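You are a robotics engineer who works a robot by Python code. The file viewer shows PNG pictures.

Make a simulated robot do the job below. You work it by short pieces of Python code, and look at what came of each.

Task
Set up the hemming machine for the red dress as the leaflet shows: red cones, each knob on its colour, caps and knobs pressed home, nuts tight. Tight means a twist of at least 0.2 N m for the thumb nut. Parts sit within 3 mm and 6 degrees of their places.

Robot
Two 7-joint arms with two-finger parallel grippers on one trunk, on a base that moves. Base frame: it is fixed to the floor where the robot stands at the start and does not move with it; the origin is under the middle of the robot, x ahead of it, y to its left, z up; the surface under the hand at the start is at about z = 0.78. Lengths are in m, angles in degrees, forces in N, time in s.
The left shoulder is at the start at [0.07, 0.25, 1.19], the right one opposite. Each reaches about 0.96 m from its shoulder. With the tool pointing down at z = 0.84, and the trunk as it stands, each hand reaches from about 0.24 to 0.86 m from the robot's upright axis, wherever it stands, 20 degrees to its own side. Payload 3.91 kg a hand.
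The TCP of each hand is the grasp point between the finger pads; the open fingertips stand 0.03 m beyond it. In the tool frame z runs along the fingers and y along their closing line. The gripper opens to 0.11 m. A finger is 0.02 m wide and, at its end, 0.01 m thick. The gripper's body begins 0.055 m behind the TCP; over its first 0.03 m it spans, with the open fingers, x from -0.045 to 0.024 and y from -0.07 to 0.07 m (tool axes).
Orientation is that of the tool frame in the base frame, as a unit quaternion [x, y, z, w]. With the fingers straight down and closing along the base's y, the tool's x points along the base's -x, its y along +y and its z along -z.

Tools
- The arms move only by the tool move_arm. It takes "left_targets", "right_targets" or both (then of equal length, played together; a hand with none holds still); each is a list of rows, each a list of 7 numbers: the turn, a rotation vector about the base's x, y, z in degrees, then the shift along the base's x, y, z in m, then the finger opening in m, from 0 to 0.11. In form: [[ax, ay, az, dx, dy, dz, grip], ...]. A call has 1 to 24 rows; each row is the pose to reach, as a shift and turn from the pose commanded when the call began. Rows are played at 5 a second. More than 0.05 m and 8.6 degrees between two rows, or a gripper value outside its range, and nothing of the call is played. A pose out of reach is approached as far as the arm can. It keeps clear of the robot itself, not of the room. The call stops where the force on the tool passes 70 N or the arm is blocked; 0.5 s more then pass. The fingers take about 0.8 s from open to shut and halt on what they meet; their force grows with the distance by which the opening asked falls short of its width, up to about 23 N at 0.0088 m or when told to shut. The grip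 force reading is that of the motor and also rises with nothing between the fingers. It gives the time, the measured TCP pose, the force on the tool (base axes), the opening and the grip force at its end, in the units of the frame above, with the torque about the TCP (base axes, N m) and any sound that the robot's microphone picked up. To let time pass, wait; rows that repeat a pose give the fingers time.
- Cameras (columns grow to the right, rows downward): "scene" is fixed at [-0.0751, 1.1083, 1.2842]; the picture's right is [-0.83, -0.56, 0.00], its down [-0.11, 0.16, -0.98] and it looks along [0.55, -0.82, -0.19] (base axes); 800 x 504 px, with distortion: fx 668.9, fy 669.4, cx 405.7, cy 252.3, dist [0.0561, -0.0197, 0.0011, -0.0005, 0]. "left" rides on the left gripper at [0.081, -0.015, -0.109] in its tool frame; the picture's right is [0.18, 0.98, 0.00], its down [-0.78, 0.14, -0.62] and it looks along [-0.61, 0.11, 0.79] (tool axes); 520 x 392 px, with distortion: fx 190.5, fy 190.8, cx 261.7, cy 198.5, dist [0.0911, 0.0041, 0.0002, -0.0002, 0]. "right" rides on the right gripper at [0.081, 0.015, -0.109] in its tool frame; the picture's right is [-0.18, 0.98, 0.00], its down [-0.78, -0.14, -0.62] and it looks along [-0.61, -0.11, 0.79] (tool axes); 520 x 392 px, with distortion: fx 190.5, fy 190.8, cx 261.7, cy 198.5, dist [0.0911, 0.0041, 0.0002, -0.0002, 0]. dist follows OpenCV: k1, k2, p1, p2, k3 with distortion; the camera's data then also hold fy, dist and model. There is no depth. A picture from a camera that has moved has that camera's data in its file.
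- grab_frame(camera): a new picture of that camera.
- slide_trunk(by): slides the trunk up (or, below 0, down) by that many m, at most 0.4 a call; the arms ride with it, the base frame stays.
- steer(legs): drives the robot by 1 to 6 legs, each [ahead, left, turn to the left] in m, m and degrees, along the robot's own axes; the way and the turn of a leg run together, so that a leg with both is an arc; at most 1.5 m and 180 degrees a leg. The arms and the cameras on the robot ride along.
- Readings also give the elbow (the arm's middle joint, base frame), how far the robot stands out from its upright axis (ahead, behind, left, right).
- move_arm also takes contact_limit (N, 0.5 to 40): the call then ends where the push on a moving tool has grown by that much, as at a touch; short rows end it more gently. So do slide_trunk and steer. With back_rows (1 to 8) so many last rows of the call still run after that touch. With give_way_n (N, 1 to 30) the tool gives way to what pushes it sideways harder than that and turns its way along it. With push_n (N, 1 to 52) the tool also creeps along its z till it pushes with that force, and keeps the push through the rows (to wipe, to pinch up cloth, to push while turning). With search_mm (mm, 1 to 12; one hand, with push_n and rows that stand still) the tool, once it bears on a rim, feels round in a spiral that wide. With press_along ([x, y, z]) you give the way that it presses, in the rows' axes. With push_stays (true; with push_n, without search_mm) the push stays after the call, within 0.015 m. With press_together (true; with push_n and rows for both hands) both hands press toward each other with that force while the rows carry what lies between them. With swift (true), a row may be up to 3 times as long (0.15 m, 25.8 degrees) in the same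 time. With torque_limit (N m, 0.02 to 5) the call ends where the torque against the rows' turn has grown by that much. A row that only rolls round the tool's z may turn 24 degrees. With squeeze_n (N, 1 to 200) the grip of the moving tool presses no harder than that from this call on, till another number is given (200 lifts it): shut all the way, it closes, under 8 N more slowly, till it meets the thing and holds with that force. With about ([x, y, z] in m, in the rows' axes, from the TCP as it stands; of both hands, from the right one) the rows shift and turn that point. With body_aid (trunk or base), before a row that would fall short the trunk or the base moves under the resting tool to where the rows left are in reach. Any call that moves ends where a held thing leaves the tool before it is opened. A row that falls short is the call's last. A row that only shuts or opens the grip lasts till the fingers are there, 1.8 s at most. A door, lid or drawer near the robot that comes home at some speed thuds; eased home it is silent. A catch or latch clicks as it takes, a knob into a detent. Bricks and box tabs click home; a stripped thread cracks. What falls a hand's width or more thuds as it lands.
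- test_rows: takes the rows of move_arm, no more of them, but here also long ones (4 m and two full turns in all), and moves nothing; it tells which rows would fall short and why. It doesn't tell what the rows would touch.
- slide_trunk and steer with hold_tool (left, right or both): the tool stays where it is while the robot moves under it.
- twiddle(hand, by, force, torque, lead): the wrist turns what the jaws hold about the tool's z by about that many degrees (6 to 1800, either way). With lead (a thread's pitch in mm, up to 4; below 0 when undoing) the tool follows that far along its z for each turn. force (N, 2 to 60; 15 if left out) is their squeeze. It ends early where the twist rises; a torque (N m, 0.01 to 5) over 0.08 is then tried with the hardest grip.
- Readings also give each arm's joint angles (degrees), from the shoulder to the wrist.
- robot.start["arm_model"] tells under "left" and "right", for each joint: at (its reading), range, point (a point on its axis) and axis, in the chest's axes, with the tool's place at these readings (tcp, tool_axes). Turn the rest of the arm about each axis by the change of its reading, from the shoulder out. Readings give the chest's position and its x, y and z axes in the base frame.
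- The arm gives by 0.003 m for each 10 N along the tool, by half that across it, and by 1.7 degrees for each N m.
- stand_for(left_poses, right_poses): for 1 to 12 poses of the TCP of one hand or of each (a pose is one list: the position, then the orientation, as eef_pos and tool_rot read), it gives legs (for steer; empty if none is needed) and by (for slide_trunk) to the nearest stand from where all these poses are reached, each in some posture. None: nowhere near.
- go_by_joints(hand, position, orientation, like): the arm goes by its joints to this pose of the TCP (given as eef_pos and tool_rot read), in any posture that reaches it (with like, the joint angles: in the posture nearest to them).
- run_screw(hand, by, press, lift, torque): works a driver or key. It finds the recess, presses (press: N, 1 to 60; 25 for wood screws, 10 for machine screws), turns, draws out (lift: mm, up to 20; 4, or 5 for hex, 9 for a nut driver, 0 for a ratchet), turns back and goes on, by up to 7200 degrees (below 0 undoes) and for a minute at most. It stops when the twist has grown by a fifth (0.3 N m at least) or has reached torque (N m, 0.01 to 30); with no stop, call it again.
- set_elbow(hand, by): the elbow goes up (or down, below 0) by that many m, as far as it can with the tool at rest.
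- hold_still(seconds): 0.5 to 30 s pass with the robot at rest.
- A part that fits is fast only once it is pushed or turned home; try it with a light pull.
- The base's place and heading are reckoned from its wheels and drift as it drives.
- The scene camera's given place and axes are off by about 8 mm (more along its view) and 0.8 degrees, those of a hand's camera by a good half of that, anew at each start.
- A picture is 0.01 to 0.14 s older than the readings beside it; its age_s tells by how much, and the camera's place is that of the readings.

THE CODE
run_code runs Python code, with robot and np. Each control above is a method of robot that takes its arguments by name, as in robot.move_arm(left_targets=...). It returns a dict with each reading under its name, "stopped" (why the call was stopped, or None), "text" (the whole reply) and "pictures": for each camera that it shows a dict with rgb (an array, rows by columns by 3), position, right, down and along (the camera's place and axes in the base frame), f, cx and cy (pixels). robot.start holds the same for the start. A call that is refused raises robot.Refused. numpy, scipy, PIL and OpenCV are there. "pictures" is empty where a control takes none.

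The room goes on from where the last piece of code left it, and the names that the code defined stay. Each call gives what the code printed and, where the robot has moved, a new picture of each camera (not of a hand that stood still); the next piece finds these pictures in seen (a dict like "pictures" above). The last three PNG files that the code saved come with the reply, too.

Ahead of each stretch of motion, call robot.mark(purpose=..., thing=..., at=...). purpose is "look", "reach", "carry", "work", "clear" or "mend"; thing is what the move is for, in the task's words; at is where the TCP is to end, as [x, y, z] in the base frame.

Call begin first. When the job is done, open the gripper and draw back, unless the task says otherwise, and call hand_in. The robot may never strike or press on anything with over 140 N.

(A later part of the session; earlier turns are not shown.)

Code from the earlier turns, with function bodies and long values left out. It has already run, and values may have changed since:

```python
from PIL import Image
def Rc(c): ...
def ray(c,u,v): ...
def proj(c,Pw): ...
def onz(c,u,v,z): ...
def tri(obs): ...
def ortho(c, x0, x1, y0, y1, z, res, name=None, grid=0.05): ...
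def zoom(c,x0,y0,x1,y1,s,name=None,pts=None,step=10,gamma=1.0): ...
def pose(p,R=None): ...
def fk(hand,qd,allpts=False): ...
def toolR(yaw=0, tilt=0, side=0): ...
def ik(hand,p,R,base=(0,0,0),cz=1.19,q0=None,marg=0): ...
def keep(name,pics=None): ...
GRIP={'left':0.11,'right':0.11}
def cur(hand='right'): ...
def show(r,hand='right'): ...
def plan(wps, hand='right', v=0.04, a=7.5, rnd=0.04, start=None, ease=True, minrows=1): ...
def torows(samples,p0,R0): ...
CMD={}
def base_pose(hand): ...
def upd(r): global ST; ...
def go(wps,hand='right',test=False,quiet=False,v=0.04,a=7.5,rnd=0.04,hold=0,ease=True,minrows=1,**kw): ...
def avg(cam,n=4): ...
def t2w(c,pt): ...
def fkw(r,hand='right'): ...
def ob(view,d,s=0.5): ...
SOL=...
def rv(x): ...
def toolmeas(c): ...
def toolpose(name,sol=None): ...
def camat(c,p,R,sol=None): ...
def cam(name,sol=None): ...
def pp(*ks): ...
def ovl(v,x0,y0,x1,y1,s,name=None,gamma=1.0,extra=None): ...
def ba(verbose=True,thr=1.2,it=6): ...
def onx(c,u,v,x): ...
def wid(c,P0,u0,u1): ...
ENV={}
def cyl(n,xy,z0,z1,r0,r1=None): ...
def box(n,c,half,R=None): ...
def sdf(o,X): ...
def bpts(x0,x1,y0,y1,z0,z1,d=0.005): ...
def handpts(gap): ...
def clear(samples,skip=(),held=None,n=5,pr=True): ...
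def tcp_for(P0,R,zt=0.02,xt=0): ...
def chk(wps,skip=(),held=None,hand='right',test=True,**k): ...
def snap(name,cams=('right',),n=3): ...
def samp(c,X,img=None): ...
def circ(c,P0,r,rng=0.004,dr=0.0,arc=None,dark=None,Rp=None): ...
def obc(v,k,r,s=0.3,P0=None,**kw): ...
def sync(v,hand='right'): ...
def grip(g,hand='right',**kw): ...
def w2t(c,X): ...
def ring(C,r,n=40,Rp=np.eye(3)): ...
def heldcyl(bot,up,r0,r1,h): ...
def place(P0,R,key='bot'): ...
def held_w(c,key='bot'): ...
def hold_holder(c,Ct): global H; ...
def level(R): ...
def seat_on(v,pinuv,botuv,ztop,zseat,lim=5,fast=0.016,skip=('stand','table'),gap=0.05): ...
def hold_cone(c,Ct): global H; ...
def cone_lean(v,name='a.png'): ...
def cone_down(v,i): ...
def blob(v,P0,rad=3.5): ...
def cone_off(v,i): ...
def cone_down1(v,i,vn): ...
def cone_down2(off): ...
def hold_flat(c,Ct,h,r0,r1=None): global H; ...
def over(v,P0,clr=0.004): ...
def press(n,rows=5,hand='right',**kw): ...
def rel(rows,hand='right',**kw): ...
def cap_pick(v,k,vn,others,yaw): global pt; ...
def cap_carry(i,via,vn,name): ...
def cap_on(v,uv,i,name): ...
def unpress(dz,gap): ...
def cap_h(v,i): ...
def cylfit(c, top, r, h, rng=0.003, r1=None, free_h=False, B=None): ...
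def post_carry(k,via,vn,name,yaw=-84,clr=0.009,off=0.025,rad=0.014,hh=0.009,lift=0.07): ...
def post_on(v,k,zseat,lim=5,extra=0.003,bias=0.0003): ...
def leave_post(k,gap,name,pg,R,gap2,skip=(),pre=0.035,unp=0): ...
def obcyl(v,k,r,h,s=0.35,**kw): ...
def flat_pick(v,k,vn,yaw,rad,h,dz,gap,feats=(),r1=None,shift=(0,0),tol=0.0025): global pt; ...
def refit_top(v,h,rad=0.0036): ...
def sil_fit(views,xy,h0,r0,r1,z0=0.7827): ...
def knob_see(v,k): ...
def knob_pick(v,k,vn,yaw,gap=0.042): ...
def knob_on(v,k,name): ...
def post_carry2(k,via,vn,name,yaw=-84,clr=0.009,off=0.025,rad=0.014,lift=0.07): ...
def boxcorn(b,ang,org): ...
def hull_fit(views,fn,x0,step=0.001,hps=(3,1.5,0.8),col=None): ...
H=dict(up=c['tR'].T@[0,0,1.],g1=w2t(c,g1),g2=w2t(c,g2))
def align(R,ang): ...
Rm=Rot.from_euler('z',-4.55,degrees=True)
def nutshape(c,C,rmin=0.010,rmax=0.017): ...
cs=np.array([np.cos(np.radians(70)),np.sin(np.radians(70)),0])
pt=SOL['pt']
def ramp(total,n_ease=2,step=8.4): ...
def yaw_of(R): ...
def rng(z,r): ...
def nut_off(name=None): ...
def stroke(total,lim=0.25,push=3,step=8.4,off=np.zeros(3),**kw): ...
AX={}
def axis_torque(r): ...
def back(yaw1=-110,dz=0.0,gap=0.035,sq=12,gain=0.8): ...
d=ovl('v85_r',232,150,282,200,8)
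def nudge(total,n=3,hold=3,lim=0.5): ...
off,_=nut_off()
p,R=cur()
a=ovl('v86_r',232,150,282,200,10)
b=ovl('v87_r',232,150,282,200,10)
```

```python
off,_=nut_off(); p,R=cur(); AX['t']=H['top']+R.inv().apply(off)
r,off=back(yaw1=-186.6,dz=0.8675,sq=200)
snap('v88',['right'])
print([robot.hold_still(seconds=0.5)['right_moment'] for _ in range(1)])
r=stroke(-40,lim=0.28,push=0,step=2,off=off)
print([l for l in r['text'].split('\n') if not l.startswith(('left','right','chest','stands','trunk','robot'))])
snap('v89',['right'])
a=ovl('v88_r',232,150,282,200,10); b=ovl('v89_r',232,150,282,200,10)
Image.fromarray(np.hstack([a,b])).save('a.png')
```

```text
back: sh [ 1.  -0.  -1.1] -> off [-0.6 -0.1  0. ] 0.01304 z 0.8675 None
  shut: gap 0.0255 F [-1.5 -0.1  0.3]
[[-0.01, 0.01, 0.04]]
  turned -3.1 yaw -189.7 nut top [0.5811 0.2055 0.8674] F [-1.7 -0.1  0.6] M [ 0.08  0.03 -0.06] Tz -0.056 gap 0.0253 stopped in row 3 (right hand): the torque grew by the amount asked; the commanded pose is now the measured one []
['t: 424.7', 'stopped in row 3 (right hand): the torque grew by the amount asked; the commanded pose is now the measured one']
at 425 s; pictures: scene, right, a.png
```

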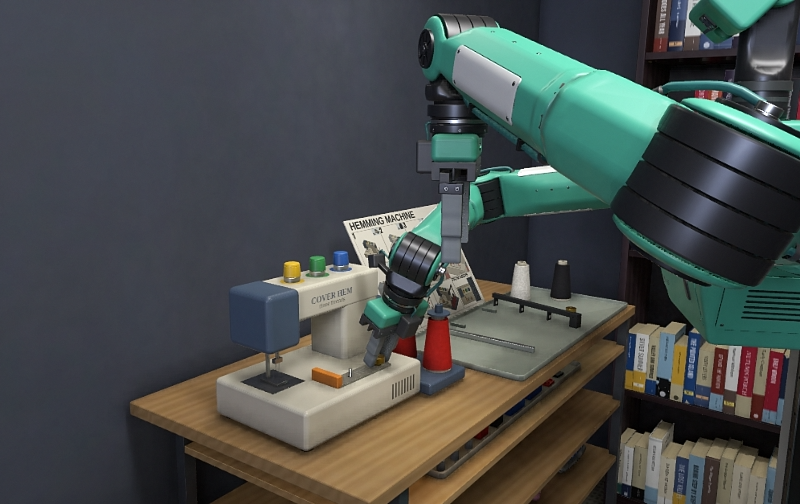

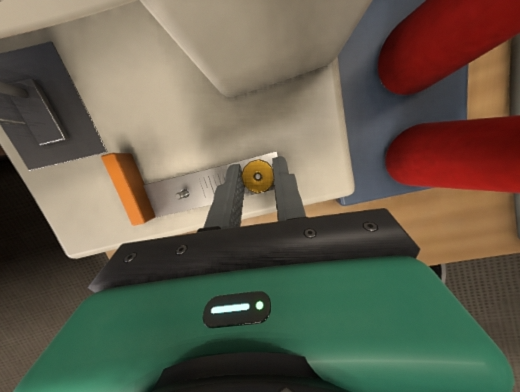

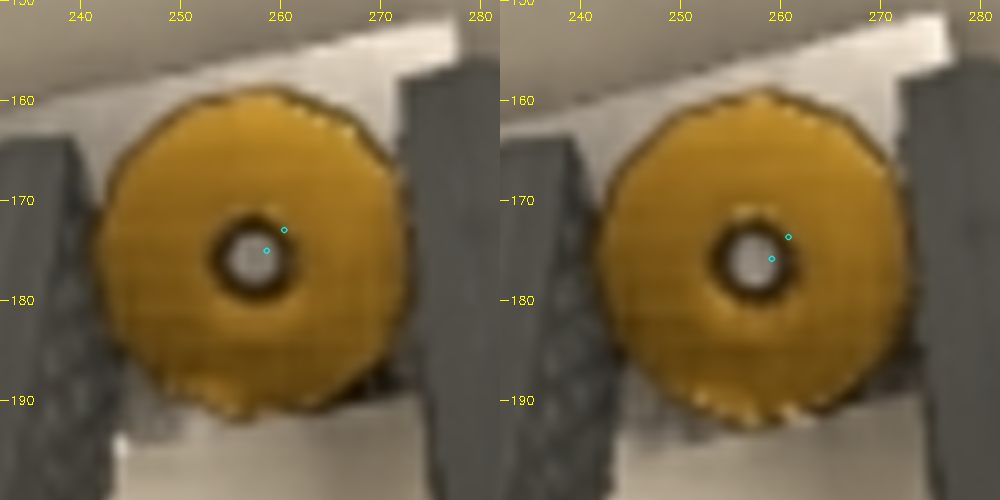

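```python
cyl('N1',pt['s1t'],0.853,0.868,0.0135)
p0,R0=cur()
Rn=toolR(-110,-25); pg=tcp_for(np.r_[pt['nut2'][:2],0.7827+0.0105],Rn,0.025)
W1=[(p0+[-0.006,0,0.035],R0,0.038,0.02),(np.array([0.545,0.15,0.99]),toolR(-165,-22),0.04),(np.array([0.54,0.0,1.02]),toolR(-130,-15),0.04),(np.array([0.52,-0.3,0.96]),toolR(-110,-20),0.04),(pg+[0.002,0.02,0.075],Rn,0.04),(pg+[0,0,0.035],Rn,0.04,0.02)]
GRIP['right']=0.036
chk(W1,skip=('bed','plate','s1b','s2b','N1'))
chk(W1+[(pg,Rn)],skip=('bed','plate','s1b','s2b','N1'))
GRIP['right']=0.012
```

```text
clear [(23.8, 'nut2', 'fing', 26), (33.1, 'arm', 'cam', 0), (36.3, 'cK', 'body', 26), (38.2, 'table', 'fing', 26), (40.8, 'CAPh1', 'fing', 6)]
27 rows; every row is in reach
clear [(3.2, 'table', 'fing', 27), (6.0, 'nut2', 'fing', 27), (33.0, 'arm', 'cam', 0), (33.0, 'cK', 'body', 27), (40.6, 'pin1', 'fing', 7)]
28 rows; every row is in reach
at 425 s; pictures: scene
```

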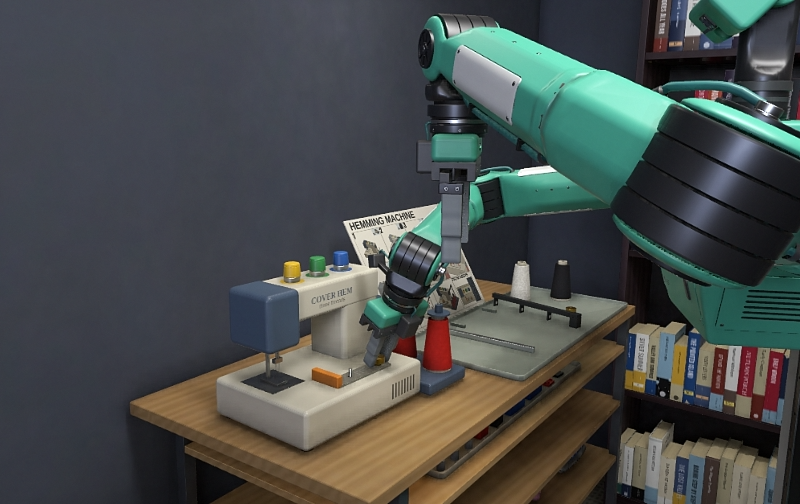

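```python
robot.mark(purpose='clear',thing='thumb nut',at=[float(x) for x in W1[0][0]])
grip(0.036)
robot.mark(purpose='reach',thing='second thumb nut',at=[float(x) for x in pg])
r=go(W1)
snap('v90',['right','scene'])
c=cam('v90_r'); u,v=proj(c,pt['nut2'])[0]; print(u,v)
ovl('v90_r',int(u)-50,int(v)-40,int(u)+50,int(v)+50,9,'a.png')
```

```text
t 425.3 pos [0.5707 0.2069 0.8865] z [ 0.4189 -0.075  -0.9049] x [ 0.892  -0.1528  0.4255] F [0.1, 1.2, -0.7] M [-0.02, -0.01, -0.02] gap 0.0353 gf 0.1 
   q [81.3, 18.5, -97.2, 97.1, -122.6, 91.9, 115.3] stopped: None
   > right joints allow a turn about the tool's z of: [80.0, -290.0]
t 433.2 pos [ 0.481  -0.5404  0.8504] z [ 0.1377  0.3991 -0.9065] x [0.3118 0.8512 0.4221] F [0.0, -0.1, 0.4] M [0.01, -0.01, -0.02] gap 0.0406 gf 0.1 
   q [89.4, 124.7, -112.4, 99.8, -66.9, 61.5, -81.9] stopped: None
   > right joints allow a turn about the tool's z of: [340.0, -90.0]
260.2893800392649 168.86586725929536
at 433 s; pictures: scene, right, a.png
```

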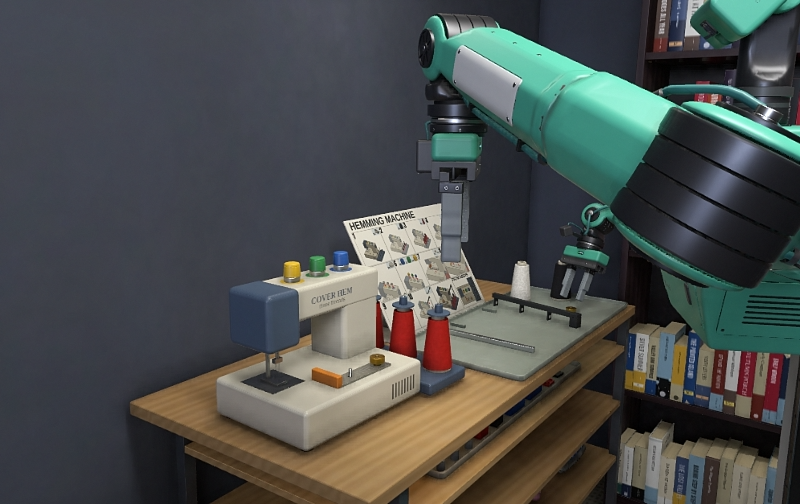

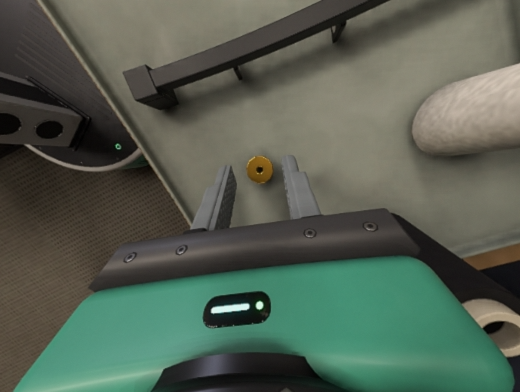

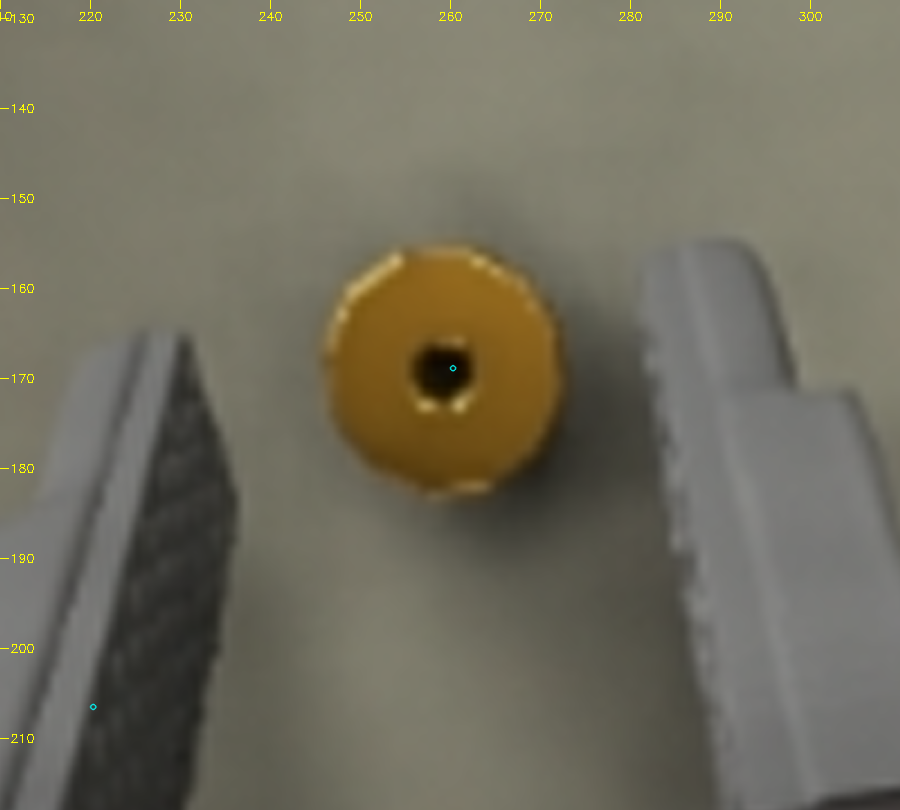

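```python
ob('v90_r',{'nut2':(259.3,169.2,0.3)}); ba(False); pt=SOL['pt']; print(pt['nut2'])
sync('v90_r')
pg=tcp_for(np.r_[pt['nut2'][:2],0.7827+0.0105],Rn,0.025)
r=go([(pg+[0,0,0.016],Rn,0.038,0.012),(pg,Rn,0.038,0.006)],rnd=0.005,contact_limit=6)
if not r['stopped']:
    grip(0.012)
snap('v91',['right'])
c=cam('v91_r'); u,v=proj(c,pt['nut2'])[0]; print(u,v)
ovl('v91_r',int(u)-40,int(v)-35,int(u)+40,int(v)+35,11,'a.png')
```

```text
v68_r rms 0.65 [('s1b', [1.3, -0.4]), ('s2b', [1.0, -0.6])]
[ 0.4843 -0.5293  0.798 ]
t 435.0 pos [ 0.4802 -0.5381  0.8163] z [ 0.1449  0.3953 -0.907 ] x [0.3076 0.8533 0.421 ] F [0.3, -0.7, -0.1] M [0.01, -0.01, 0.01] gap 0.0385 gf 0.0 
   q [90.8, 123.0, -118.5, 98.1, -66.5, 56.5, -84.0] stopped: None
   > right joints allow a turn about the tool's z of: [350.0, -90.0]
t 435.6 pos [ 0.4808 -0.5382  0.8156] z [ 0.1464  0.3948 -0.907 ] x [0.3142 0.8509 0.4211] F [0.3, 0.3, -0.1] M [-0.02, 0.0, -0.05] gap 0.0254 gf 23.1 
   q [90.7, 123.0, -118.5, 98.1, -66.5, 56.3, -83.7] stopped: None
   > right joints allow a turn about the tool's z of: [350.0, -90.0]
257.5561337021406 174.73246850768572
at 436 s; pictures: scene, right, a.png
```

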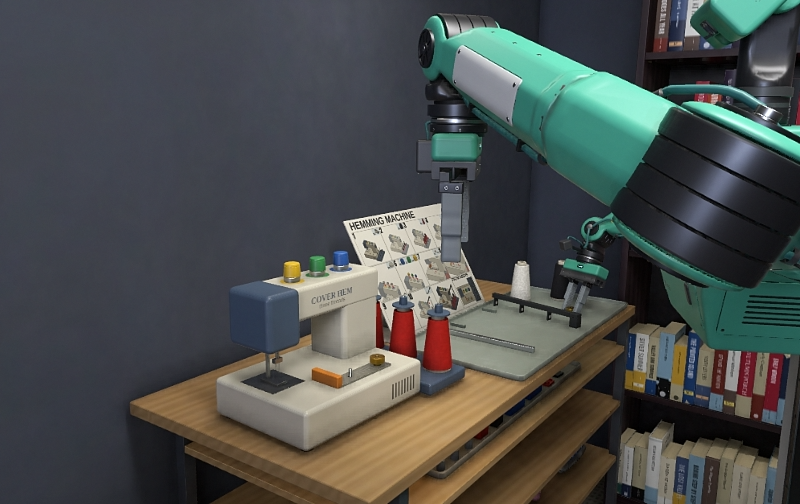

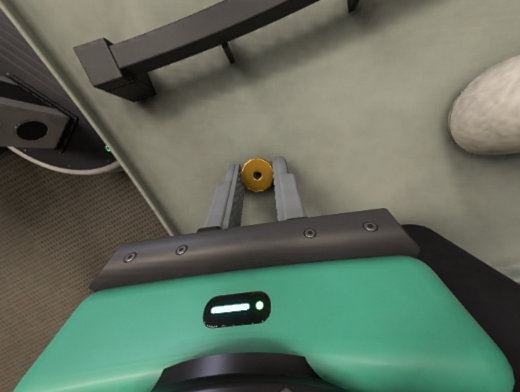

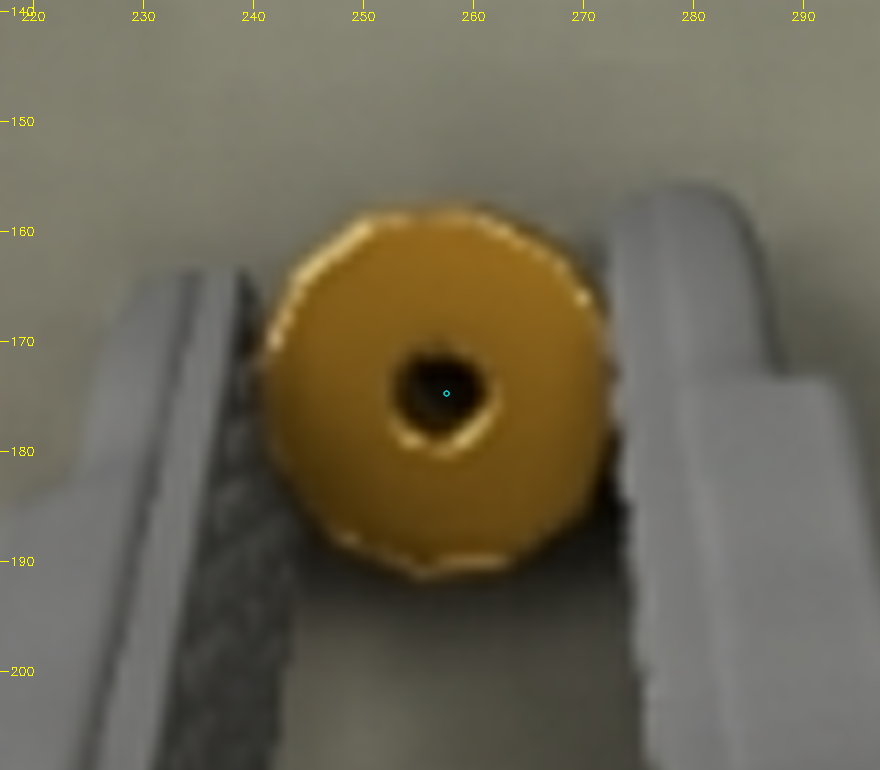

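```python
c=cam('v91_r')
Ct=onz(c,257.0,174.65,0.7978); print(Ct)
hold_flat(c,Ct,0.0151,0.0135); ENV.pop('nut2'); sync('v91_r')
Rs=level(toolR(-110,-25))
pH=place(pt['s2t']+[0,0,0.009]-0.024*cs,Rs)
p0,R0=base_pose('right')
W=[(p0+[0.0,0.002,0.05],R0,0.012,0.025),(np.array([0.51,-0.35,0.94]),toolR(-110,-24)),(np.array([0.545,0.03,1.0]),Rs),(np.array([0.565,0.19,0.98]),Rs),(pH+[0,-0.005,0.03],Rs,0.012,0.025),(pH,Rs,0.012,0.012)]
sm=plan(W,'right',start=(p0,R0,0.012)); cl=clear(sm,(('held','table'),('fing','table')),H['pts'])
t=go(W,test=True)
if cl[0][0]>8 and 'every row' in t['text']:
    robot.mark(purpose='carry',thing='second thumb nut',at=[float(x) for x in place(pt['s2t'],Rs)])
    r=go(W)
    snap('v92',['right'])
    c=cam('v92_r'); u,v=proj(c,pt['s2t'])[0]; print(u,v)
    ovl('v92_r',225,130,290,200,14,'a.png',extra=np.array([held_w(c,'top')]))
```

```text
[ 0.4839 -0.529   0.7978]
in hand [-0.0047 -0.      0.034 ] [ 0.4211  0.0012 -0.907 ]
clear [(13.8, 's2b', 'held', 27), (18.1, 'arm', 'body', 25), (20.9, 'col', 'body', 27), (21.6, 'N1', 'held', 27), (21.7, 'plate', 'held', 27)]
28 rows; every row is in reach
t 443.3 pos [0.5748 0.2411 0.9081] z [ 0.1473  0.3919 -0.9081] x [0.3084 0.8542 0.4187] F [1.2, 0.2, -2.2] M [0.0, -0.02, -0.01] gap 0.0254 gf 22.8 
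   q [81.1, 27.6, -92.4, 98.9, -111.3, 62.9, 29.6] stopped: None
   > right joints allow a turn about the tool's z of: [180.0, -210.0]
253.82121461447252 144.58232913914526
at 443 s; pictures: scene, right, a.png
```

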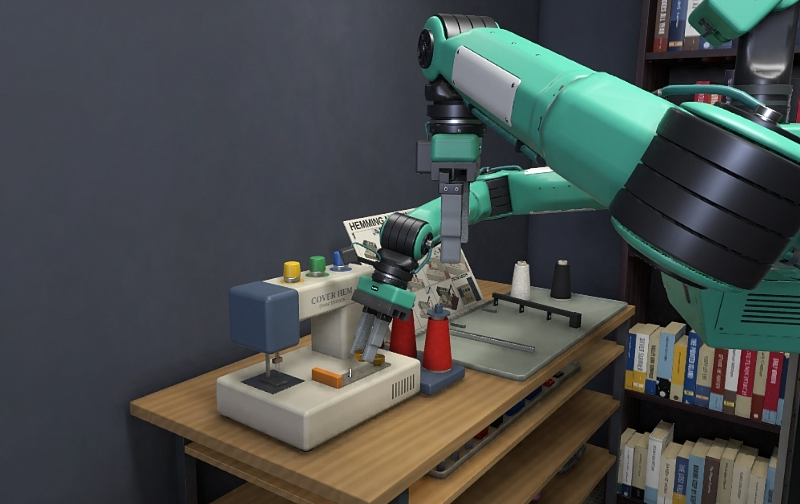

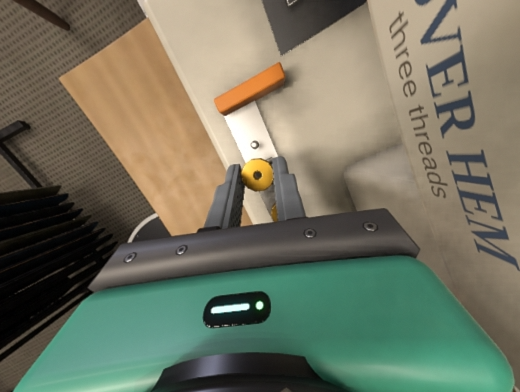

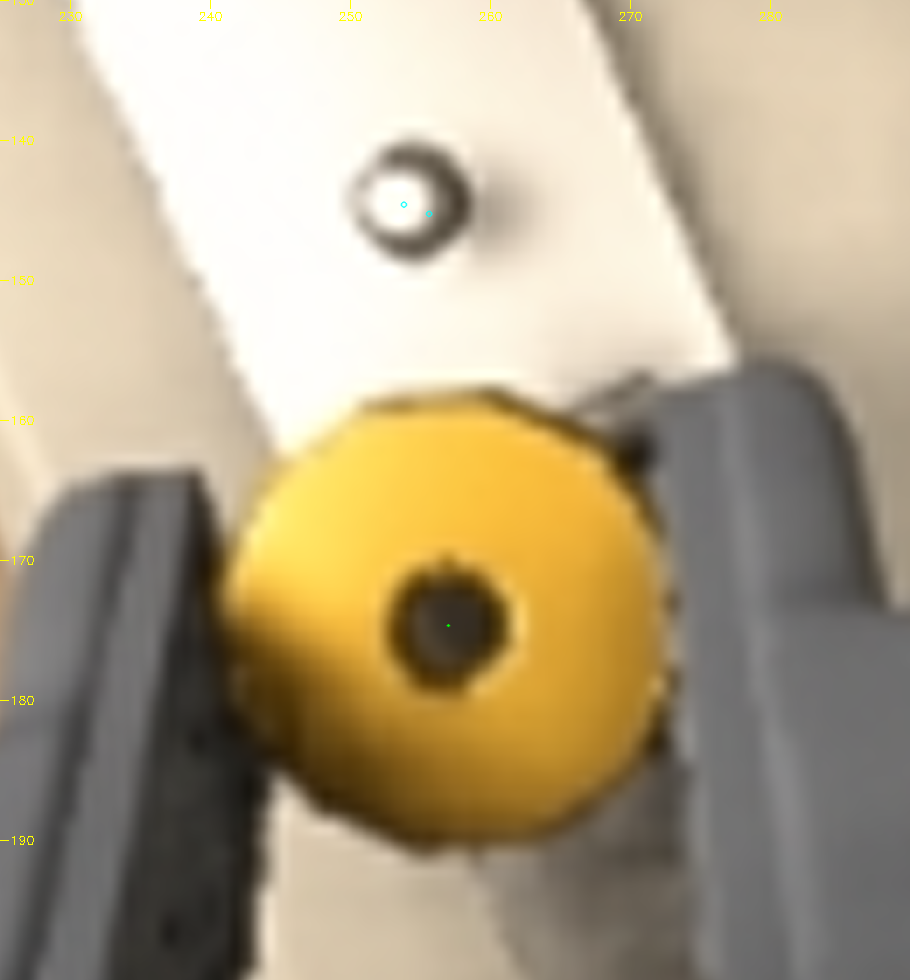

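```python
ob('v92_r',{'s2t':(253.5,144.3,0.3)}); ba(False); pt=SOL['pt']
c=cam('v92_r'); print(pt['s2t'],proj(c,pt['s2t']))
Image.fromarray(zoom(c,205,55,300,160,9)).save('b.png')
sync('v92_r'); p0,R=base_pose('right'); R=level(R); tgt=place(pt['s2t']+[0,0,0.003],R); print('shift',(tgt-p0)*1000)
r=go([(np.r_[tgt[:2],tgt[2]+0.004],R,0.012,0.012),(tgt,R,0.012,0.004)],rnd=0.004,quiet=True)
r=go([(tgt+[0,0,-0.015],R,0.012,0.003)],contact_limit=4,ease=False)
snap('v93',['right'])
c=cam('v93_r'); print(held_w(c,'bot'))
ovl('v93_r',210,80,310,200,8,'a.png',extra=np.array([held_w(c,'top')]))
```

```text
v68_r rms 0.65 [('s1b', [1.3, -0.4]), ('s2b', [1.0, -0.6])]
[0.5856 0.2738 0.8657] [[253.5282 144.3222]]
shift [ 7.53   23.4555 -6.3198]
t 446.6 pos [0.5834 0.2643 0.8897] z [ 0.1447  0.3966 -0.9065] x [0.3118 0.8512 0.4222] F [0.3, -2.2, 0.8] M [-0.02, -0.06, -0.01] gap 0.0254 gf 23.0 
   q [79.6, 24.1, -93.0, 93.6, -111.8, 60.8, 28.3] stopped: stopped in row 6 (right hand): the force on the tool changed by as much as was asked; the commanded pose now lies on the row's line, as far along as the tool got
   > right joints allow a turn about the tool's z of: [180.0, -200.0]
   > stopped in row 6 (right hand): the force on the tool changed by as much as was asked; the commanded pose now lies on the row's line, as far along as the tool got
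[0.5865 0.2735 0.8569]
at 447 s; pictures: scene, right, b.png, a.png
```

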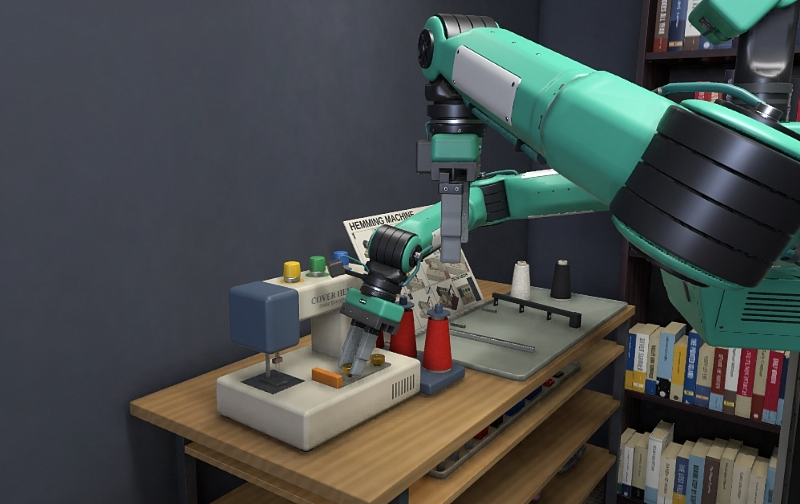

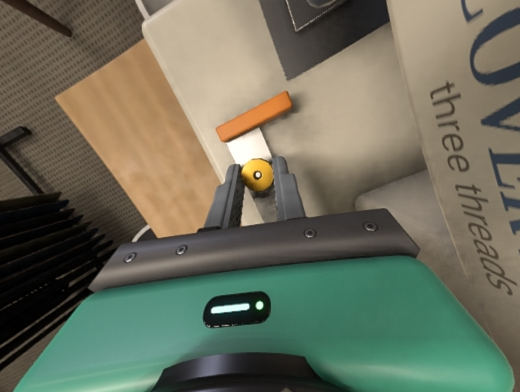

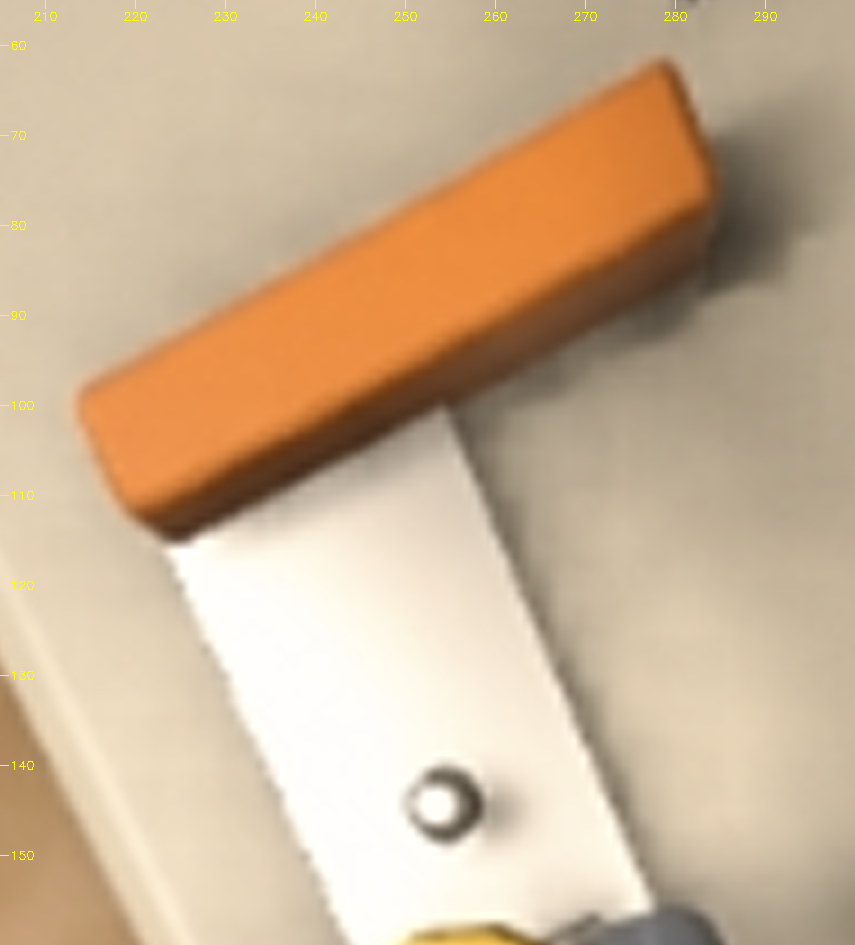

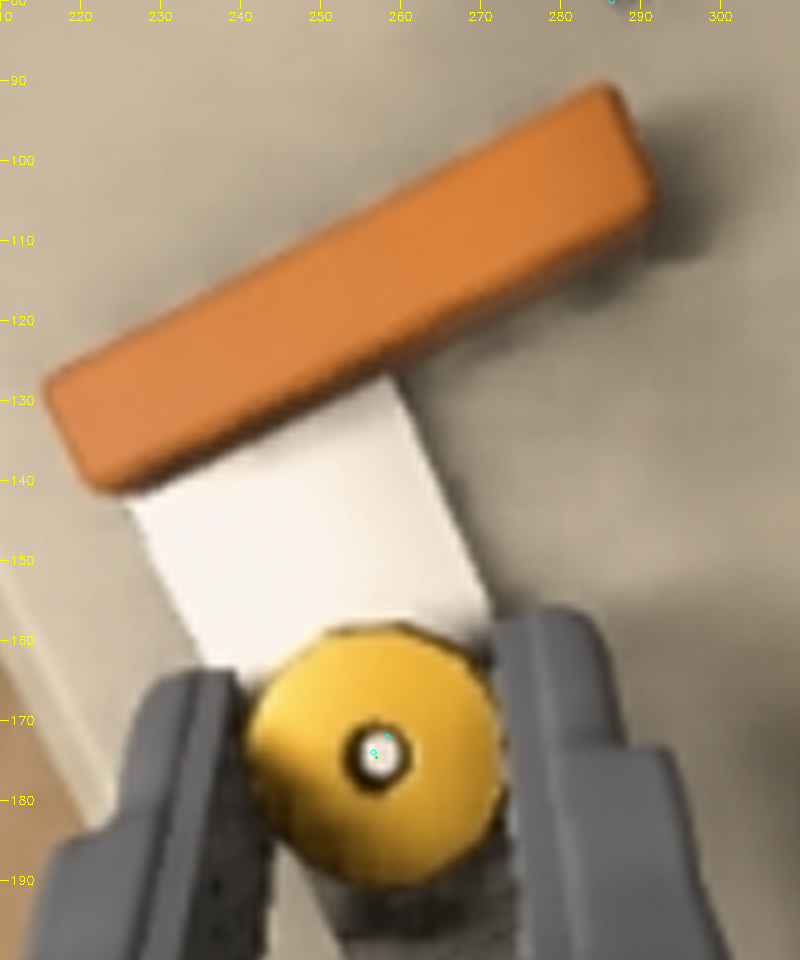

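```python
c=cam('v92_r'); F1=onz(c,240,107.2,0.853); print('fence gap',np.dot(F1-pt['s2t'],Rm.apply([0,1,0])))
robot.mark(purpose='work',thing='second thumb nut',at=[float(x) for x in place(np.r_[pt['s2t'][:2],0.853],toolR(-200,-25))])
off,_=nut_off(); print(off)
r=stroke(-120,lim=0.25,push=3,off=off*0.5); NS=1
for i in range(2):
    if r['stopped']: break
    r,off=back(dz=0.8705,gap=0.034,sq=200)
    if r['stopped'] or abs(r['right_finger_gap']-0.026)>0.0015: break
    r=stroke(-120,lim=0.24,push=2 if i==0 else 0,off=off); NS+=1
snap('v94',['right','scene'])
a=ovl('v94_r',230,150,285,205,10); b=zoom(cam('v94_s'),322,345,377,400,10,gamma=0.7)
Image.fromarray(np.hstack([a,b])).save('a.png')
```

```text
fence gap 0.03496350044420087
[-0.0001 -0.0001  0.    ]
  turned -119.7 yaw -229.8 nut top [0.5868 0.2736 0.8713] F [ 3.1 -0.6  4. ] M [-0.15 -0.14  0.07] Tz 0.05 gap 0.0254 None []
back: sh [-0.  -0.1 -0.6] -> off [ 0.6 -0.9  0. ] 0.01368 z 0.8705 None
  shut: gap 0.0255 F [ 1.  -0.4 -0.5]
  turned -120.2 yaw -230.2 nut top [0.5861 0.2725 0.8701] F [-1.8  2.   2.4] M [0.   0.08 0.02] Tz 0.023 gap 0.0251 None []
back: sh [ 0.5 -0.7  1.6] -> off [ 0.4 -0.3  0. ] 0.01359 z 0.871 None
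  shut: gap 0.0256 F [2.2 1.5 0. ]
  turned -120.1 yaw -230.0 nut top [0.5851 0.275  0.8714] F [-0.5  5.   0.3] M [0.1  0.1  0.04] Tz 0.014 gap 0.0255 None []
at 467 s; pictures: scene, right, a.png
```

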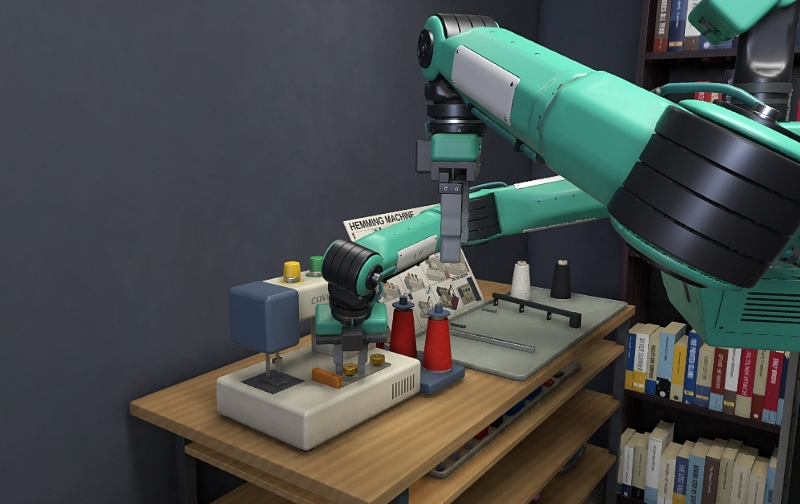

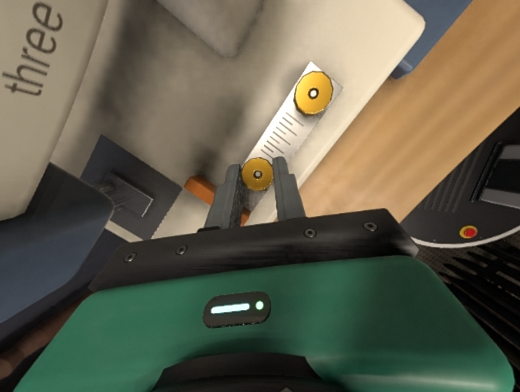

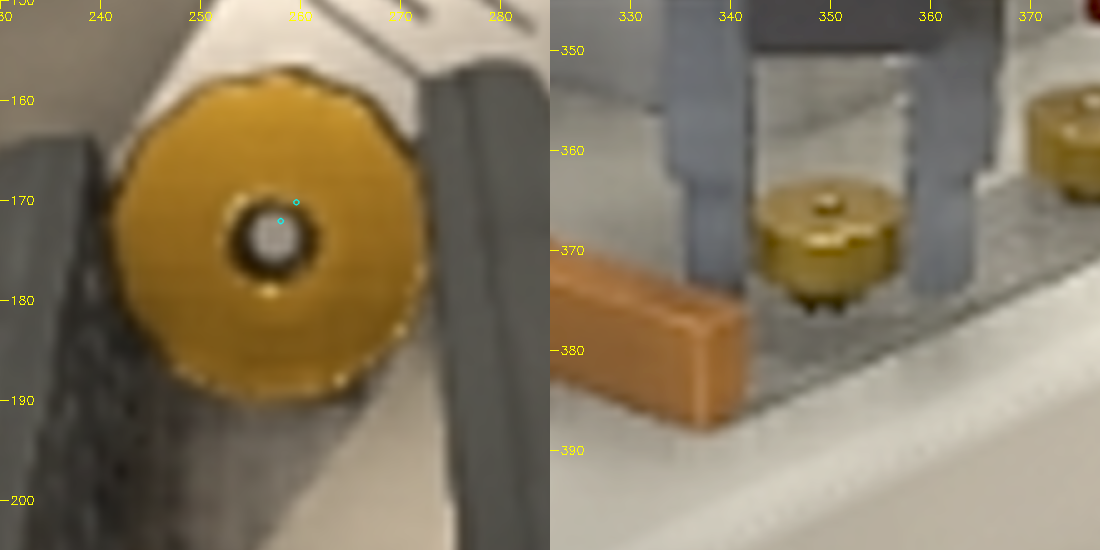

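```python
for i in range(5):
    r,off=back(dz=max(0.8688,0.8715-0.00033*NS),gap=0.034,sq=200)
    if r['stopped'] or abs(r['right_finger_gap']-0.026)>0.0015: break
    r=stroke(-120,lim=0.24,push=0,off=off); NS+=1
    if r['stopped']: break
snap('v95',['right','scene']); print(NS)
a=zoom(cam('v94_s'),330,350,390,390,10,gamma=0.7); b=zoom(cam('v95_s'),330,350,390,390,10,gamma=0.7)
Image.fromarray(np.hstack([a,b])).save('a.png')
```

```text
back: sh [ 0.3 -0.2 -0.5] -> off [ 0.3 -0.7  0. ] 0.01354 z 0.8727 None
  shut: gap 0.0257 F [0.9 1.1 0. ]
  turned -119.9 yaw -229.9 nut top [0.5856 0.2731 0.8702] F [-3.   7.2  0.1] M [0.05 0.04 0.02] Tz 0.001 gap 0.0255 None []
back: sh [ 0.3 -0.5 -0.6] -> off [ 0.1 -0.3  0. ] 0.01373 z 0.8714 None
  shut: gap 0.0254 F [-0.6  0.4  0.7]
  turned -120.0 yaw -229.6 nut top [0.5853 0.2739 0.8703] F [-1.3  7.   0.4] M [0.05 0.08 0.09] Tz 0.057 gap 0.025 None []
back: sh [ 0.1 -0.2  0. ] -> off [0.4 1.  0. ] 0.01368 z 0.8708 None
  shut: gap 0.0256 F [-1.1  0.  -0.5]
  turned -120.0 yaw -229.3 nut top [0.5848 0.275  0.8706] F [1.5 6.3 0.5] M [0.08 0.08 0.07] Tz 0.011 gap 0.0254 None []
back: sh [ 0.3  0.8 -0.5] -> off [1.2 1.  0. ] 0.01365 z 0.8695 None
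  shut: gap 0.0252 F [2.2 0.2 0.4]
  turned -119.9 yaw -229.4 nut top [0.5851 0.2748 0.8685] F [-2.4 -1.8  0. ] M [-0.1   0.21  0.  ] Tz 0.035 gap 0.0252 None []
back: sh [ 0.9  0.8 -0.9] -> off [-0.3 -0.7  0. ] 0.01368 z 0.8694 None
  shut: gap 0.0253 F [-1.2  0.1 -0.2]
  turned -120.4 yaw -230.6 nut top [0.5859 0.2742 0.8691] F [-0.6  2.9  0.2] M [0.05 0.03 0.04] Tz 0.027 gap 0.0253 None []
8
at 513 s; pictures: scene, a.png
```

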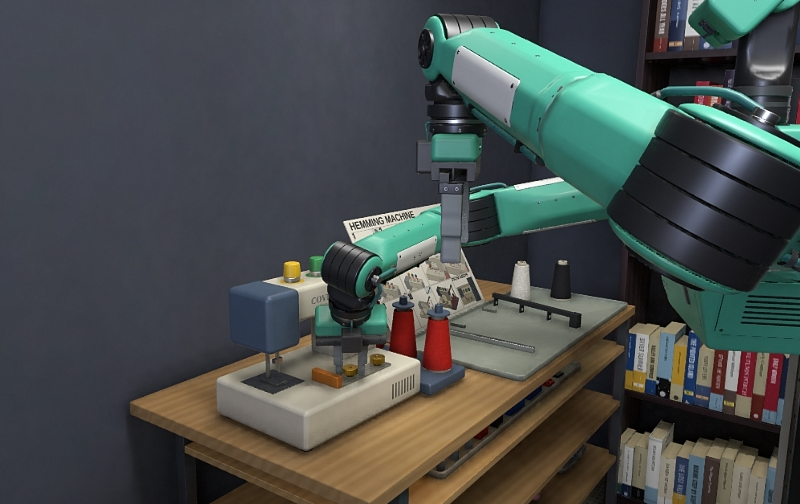

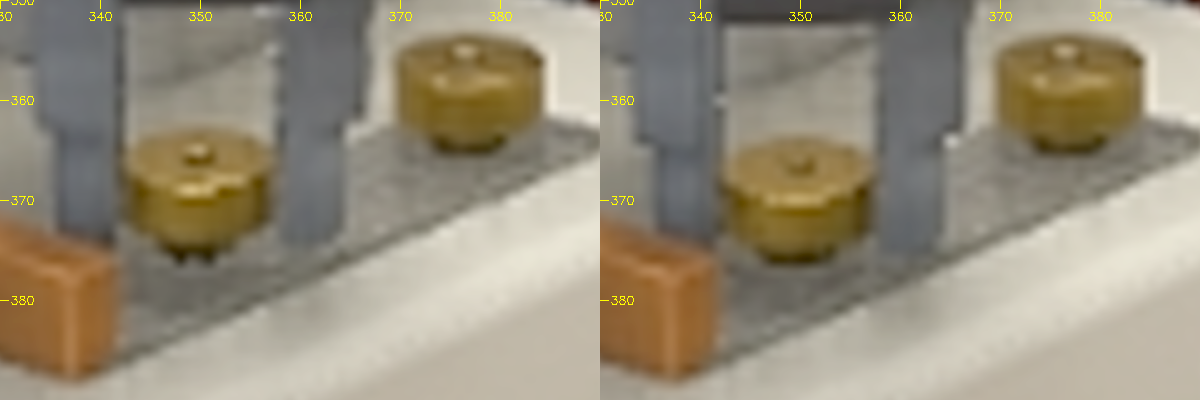

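```python
for i in range(6):
    r,off=back(dz=0.8685,gap=0.034,sq=200)
    if r['stopped'] or abs(r['right_finger_gap']-0.026)>0.0015: break
    r=stroke(-120,lim=0.24,push=0,off=off); NS+=1
    if r['stopped']: break
snap('v96',['right','scene']); print(NS)
a=ovl('v96_r',232,150,282,200,8); b=zoom(cam('v96_s'),330,350,390,390,10,gamma=0.7)
Image.fromarray(np.hstack([a,b])).save('a.png')
```

```text
back: sh [-0.2 -0.6 -0.1] -> off [-0.2  0.2  0. ] 0.01376 z 0.8684 None
  shut: gap 0.0255 F [-0.5  0.2 -0.6]
  turned -120.5 yaw -229.9 nut top [0.5851 0.274  0.8693] F [-0.5  6.6 -0.1] M [0.09 0.08 0.04] Tz -0.0 gap 0.0253 None []
back: sh [-0.2  0.2 -0.8] -> off [0.3 0.4 0. ] 0.01386 z 0.8677 None
  shut: gap 0.0254 F [-0.6  0.2 -0.5]
  turned -120.1 yaw -229.6 nut top [0.5851 0.2742 0.8671] F [2.7 3.5 0. ] M [0.1 0.  0.1] Tz 0.055 gap 0.0254 None []
back: sh [0.2 0.3 0.6] -> off [ 0.5 -0.3  0. ] 0.01365 z 0.8679 None
  shut: gap 0.0255 F [-0.5 -0.3  0.5]
  turned -119.7 yaw -229.8 nut top [0.585  0.2736 0.8688] F [-3.1  3.7  0.9] M [0.04 0.   0.07] Tz 0.073 gap 0.0255 None []
back: sh [ 0.4 -0.3  0.7] -> off [0.2 0.4 0. ] 0.01365 z 0.8694 None
  shut: gap 0.0257 F [-0.8  0.2  0.3]
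  turned -119.8 yaw -229.5 nut top [0.585  0.2749 0.8684] F [ 1.8  2.  -0.5] M [ 0.03 -0.06  0.11] Tz 0.082 gap 0.0253 None []
back: sh [ 0.2  0.3 -0.6] -> off [ 0.1 -0.4  0. ] 0.01371 z 0.8679 None
  shut: gap 0.0254 F [ 0.  -0.4  0.2]
  turned -71.3 yaw -181.4 nut top [0.5865 0.2737 0.868 ] F [0.5 1.4 0.9] M [ 0.07  0.01 -0.08] Tz -0.094 gap 0.0254 stopped in row 10 (right hand): the torque grew by the amount asked; the commanded pose is now the measured one []
13
at 556 s; pictures: scene, right, a.png
```

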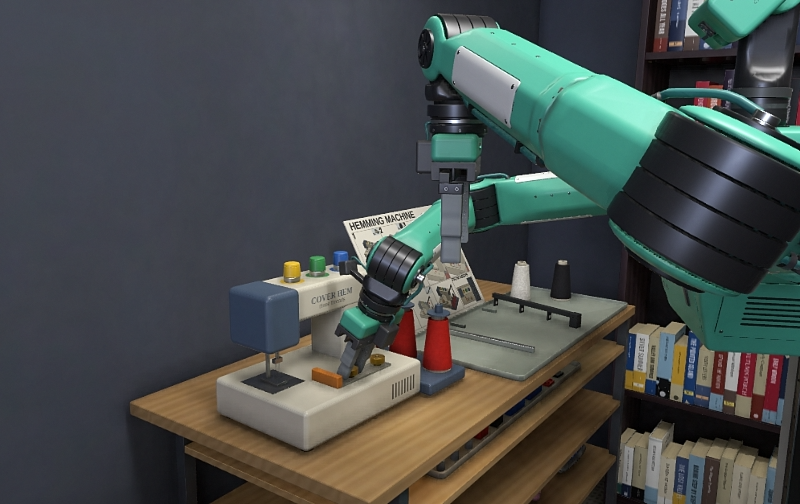

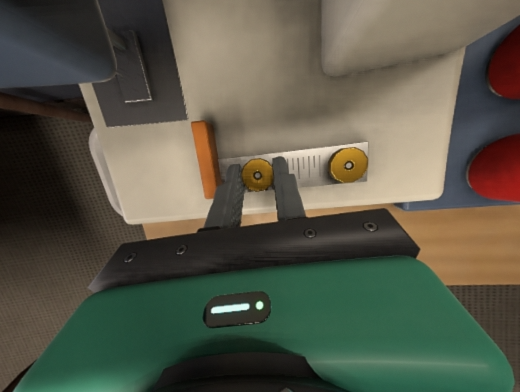

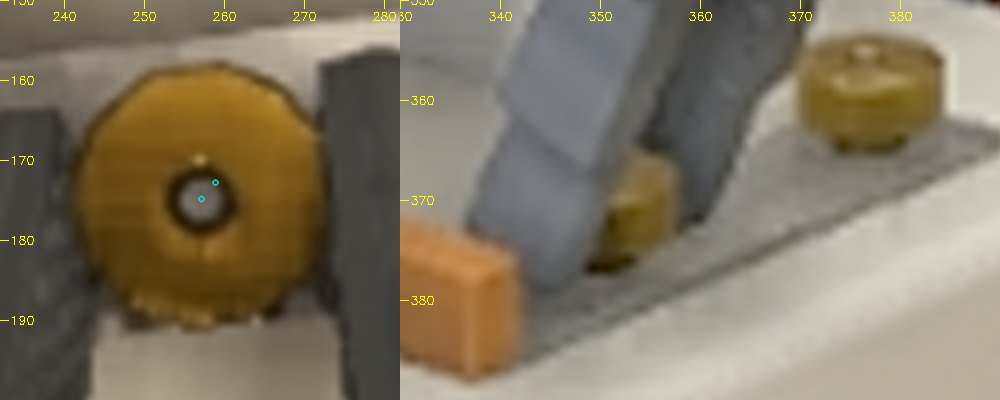

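```python
rr=robot.hold_still(seconds=0.5); upd(rr); b0=(axis_torque(rr)-0.094)/2; print(b0)
off,_=nut_off()
r=stroke(-46,lim=round(0.3-b0,2),push=0,step=2.1,off=off)
snap('v97',['right','scene'])
a=ovl('v96_r',232,150,282,200,10); b=ovl('v97_r',232,150,282,200,10)
Image.fromarray(np.hstack([a,b])).save('a.png')
```

```text
-0.07085894426412495
  turned -45.7 yaw -227.0 nut top [0.586  0.2723 0.8678] F [ 1.6  1.7 -0.2] M [0.03 0.01 0.19] Tz 0.167 gap 0.0262 None []
at 563 s; pictures: scene, right, a.png
```

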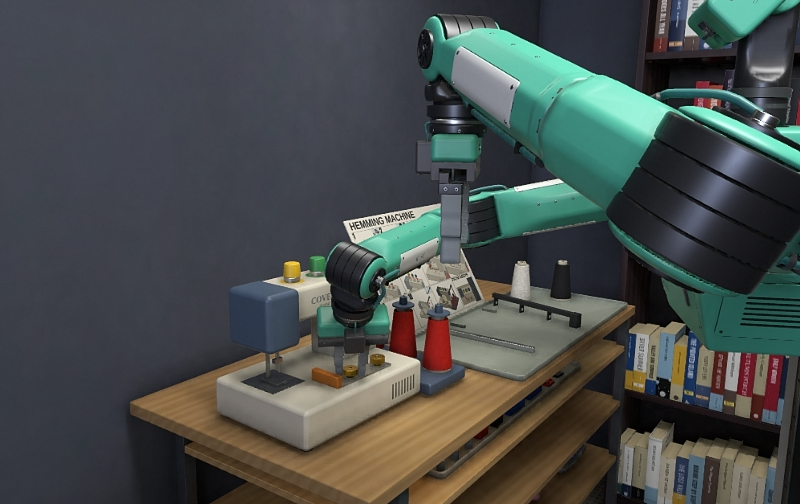

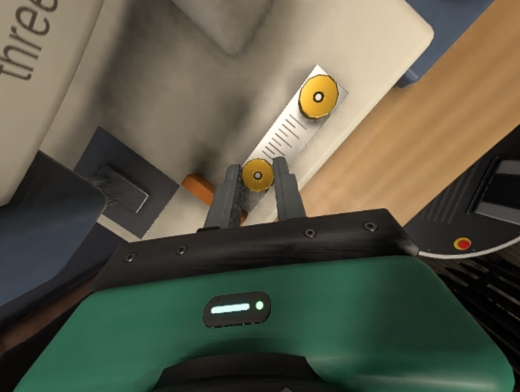

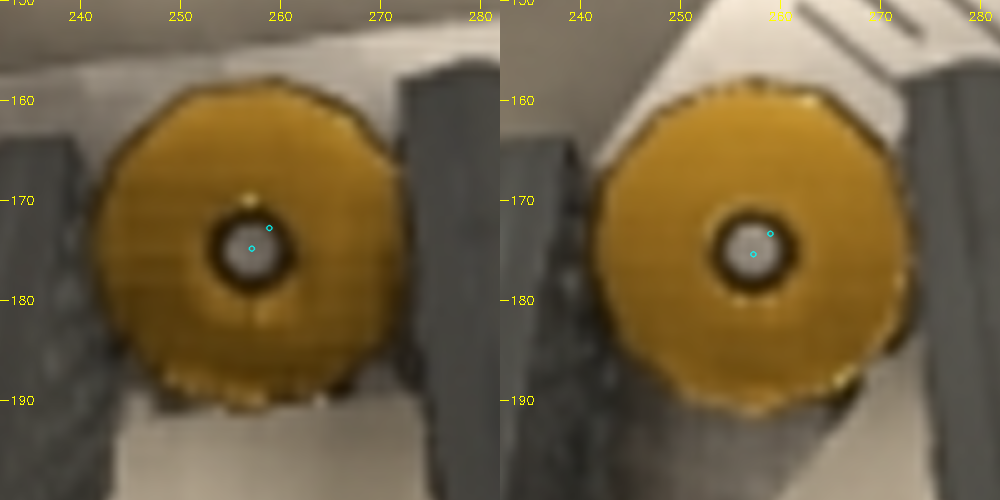

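```python
off,_=nut_off(); p,R=cur(); AX['t']=H['top']+R.inv().apply(off)
r,off=back(yaw1=-184,dz=0.8672,gap=0.034,sq=200)
snap('v98',['right'])
print(axis_torque(r),r['right_moment'])
r=stroke(-30,lim=0.27,push=0,step=2,off=off)
snap('v99',['right','scene'])
a=ovl('v98_r',232,150,282,200,10); b=ovl('v99_r',232,150,282,200,10)
Image.fromarray(np.hstack([a,b])).save('a.png')
```

```text
back: sh [-0.3  0.1 -0.1] -> off [-0.3  0.5  0. ] 0.01304 z 0.8689 None
  shut: gap 0.0253 F [-0.4  0.  -0.1]
0.020259612952823504 [0.07, 0.0, 0.02]
  turned -7.0 yaw -191.2 nut top [0.5854 0.2739 0.8679] F [ 0.   1.3 -0.1] M [ 0.01 -0.01 -0.05] Tz -0.063 gap 0.0253 stopped in row 5 (right hand): the torque grew by the amount asked; the commanded pose is now the measured one []
at 569 s; pictures: scene, right, a.png
```

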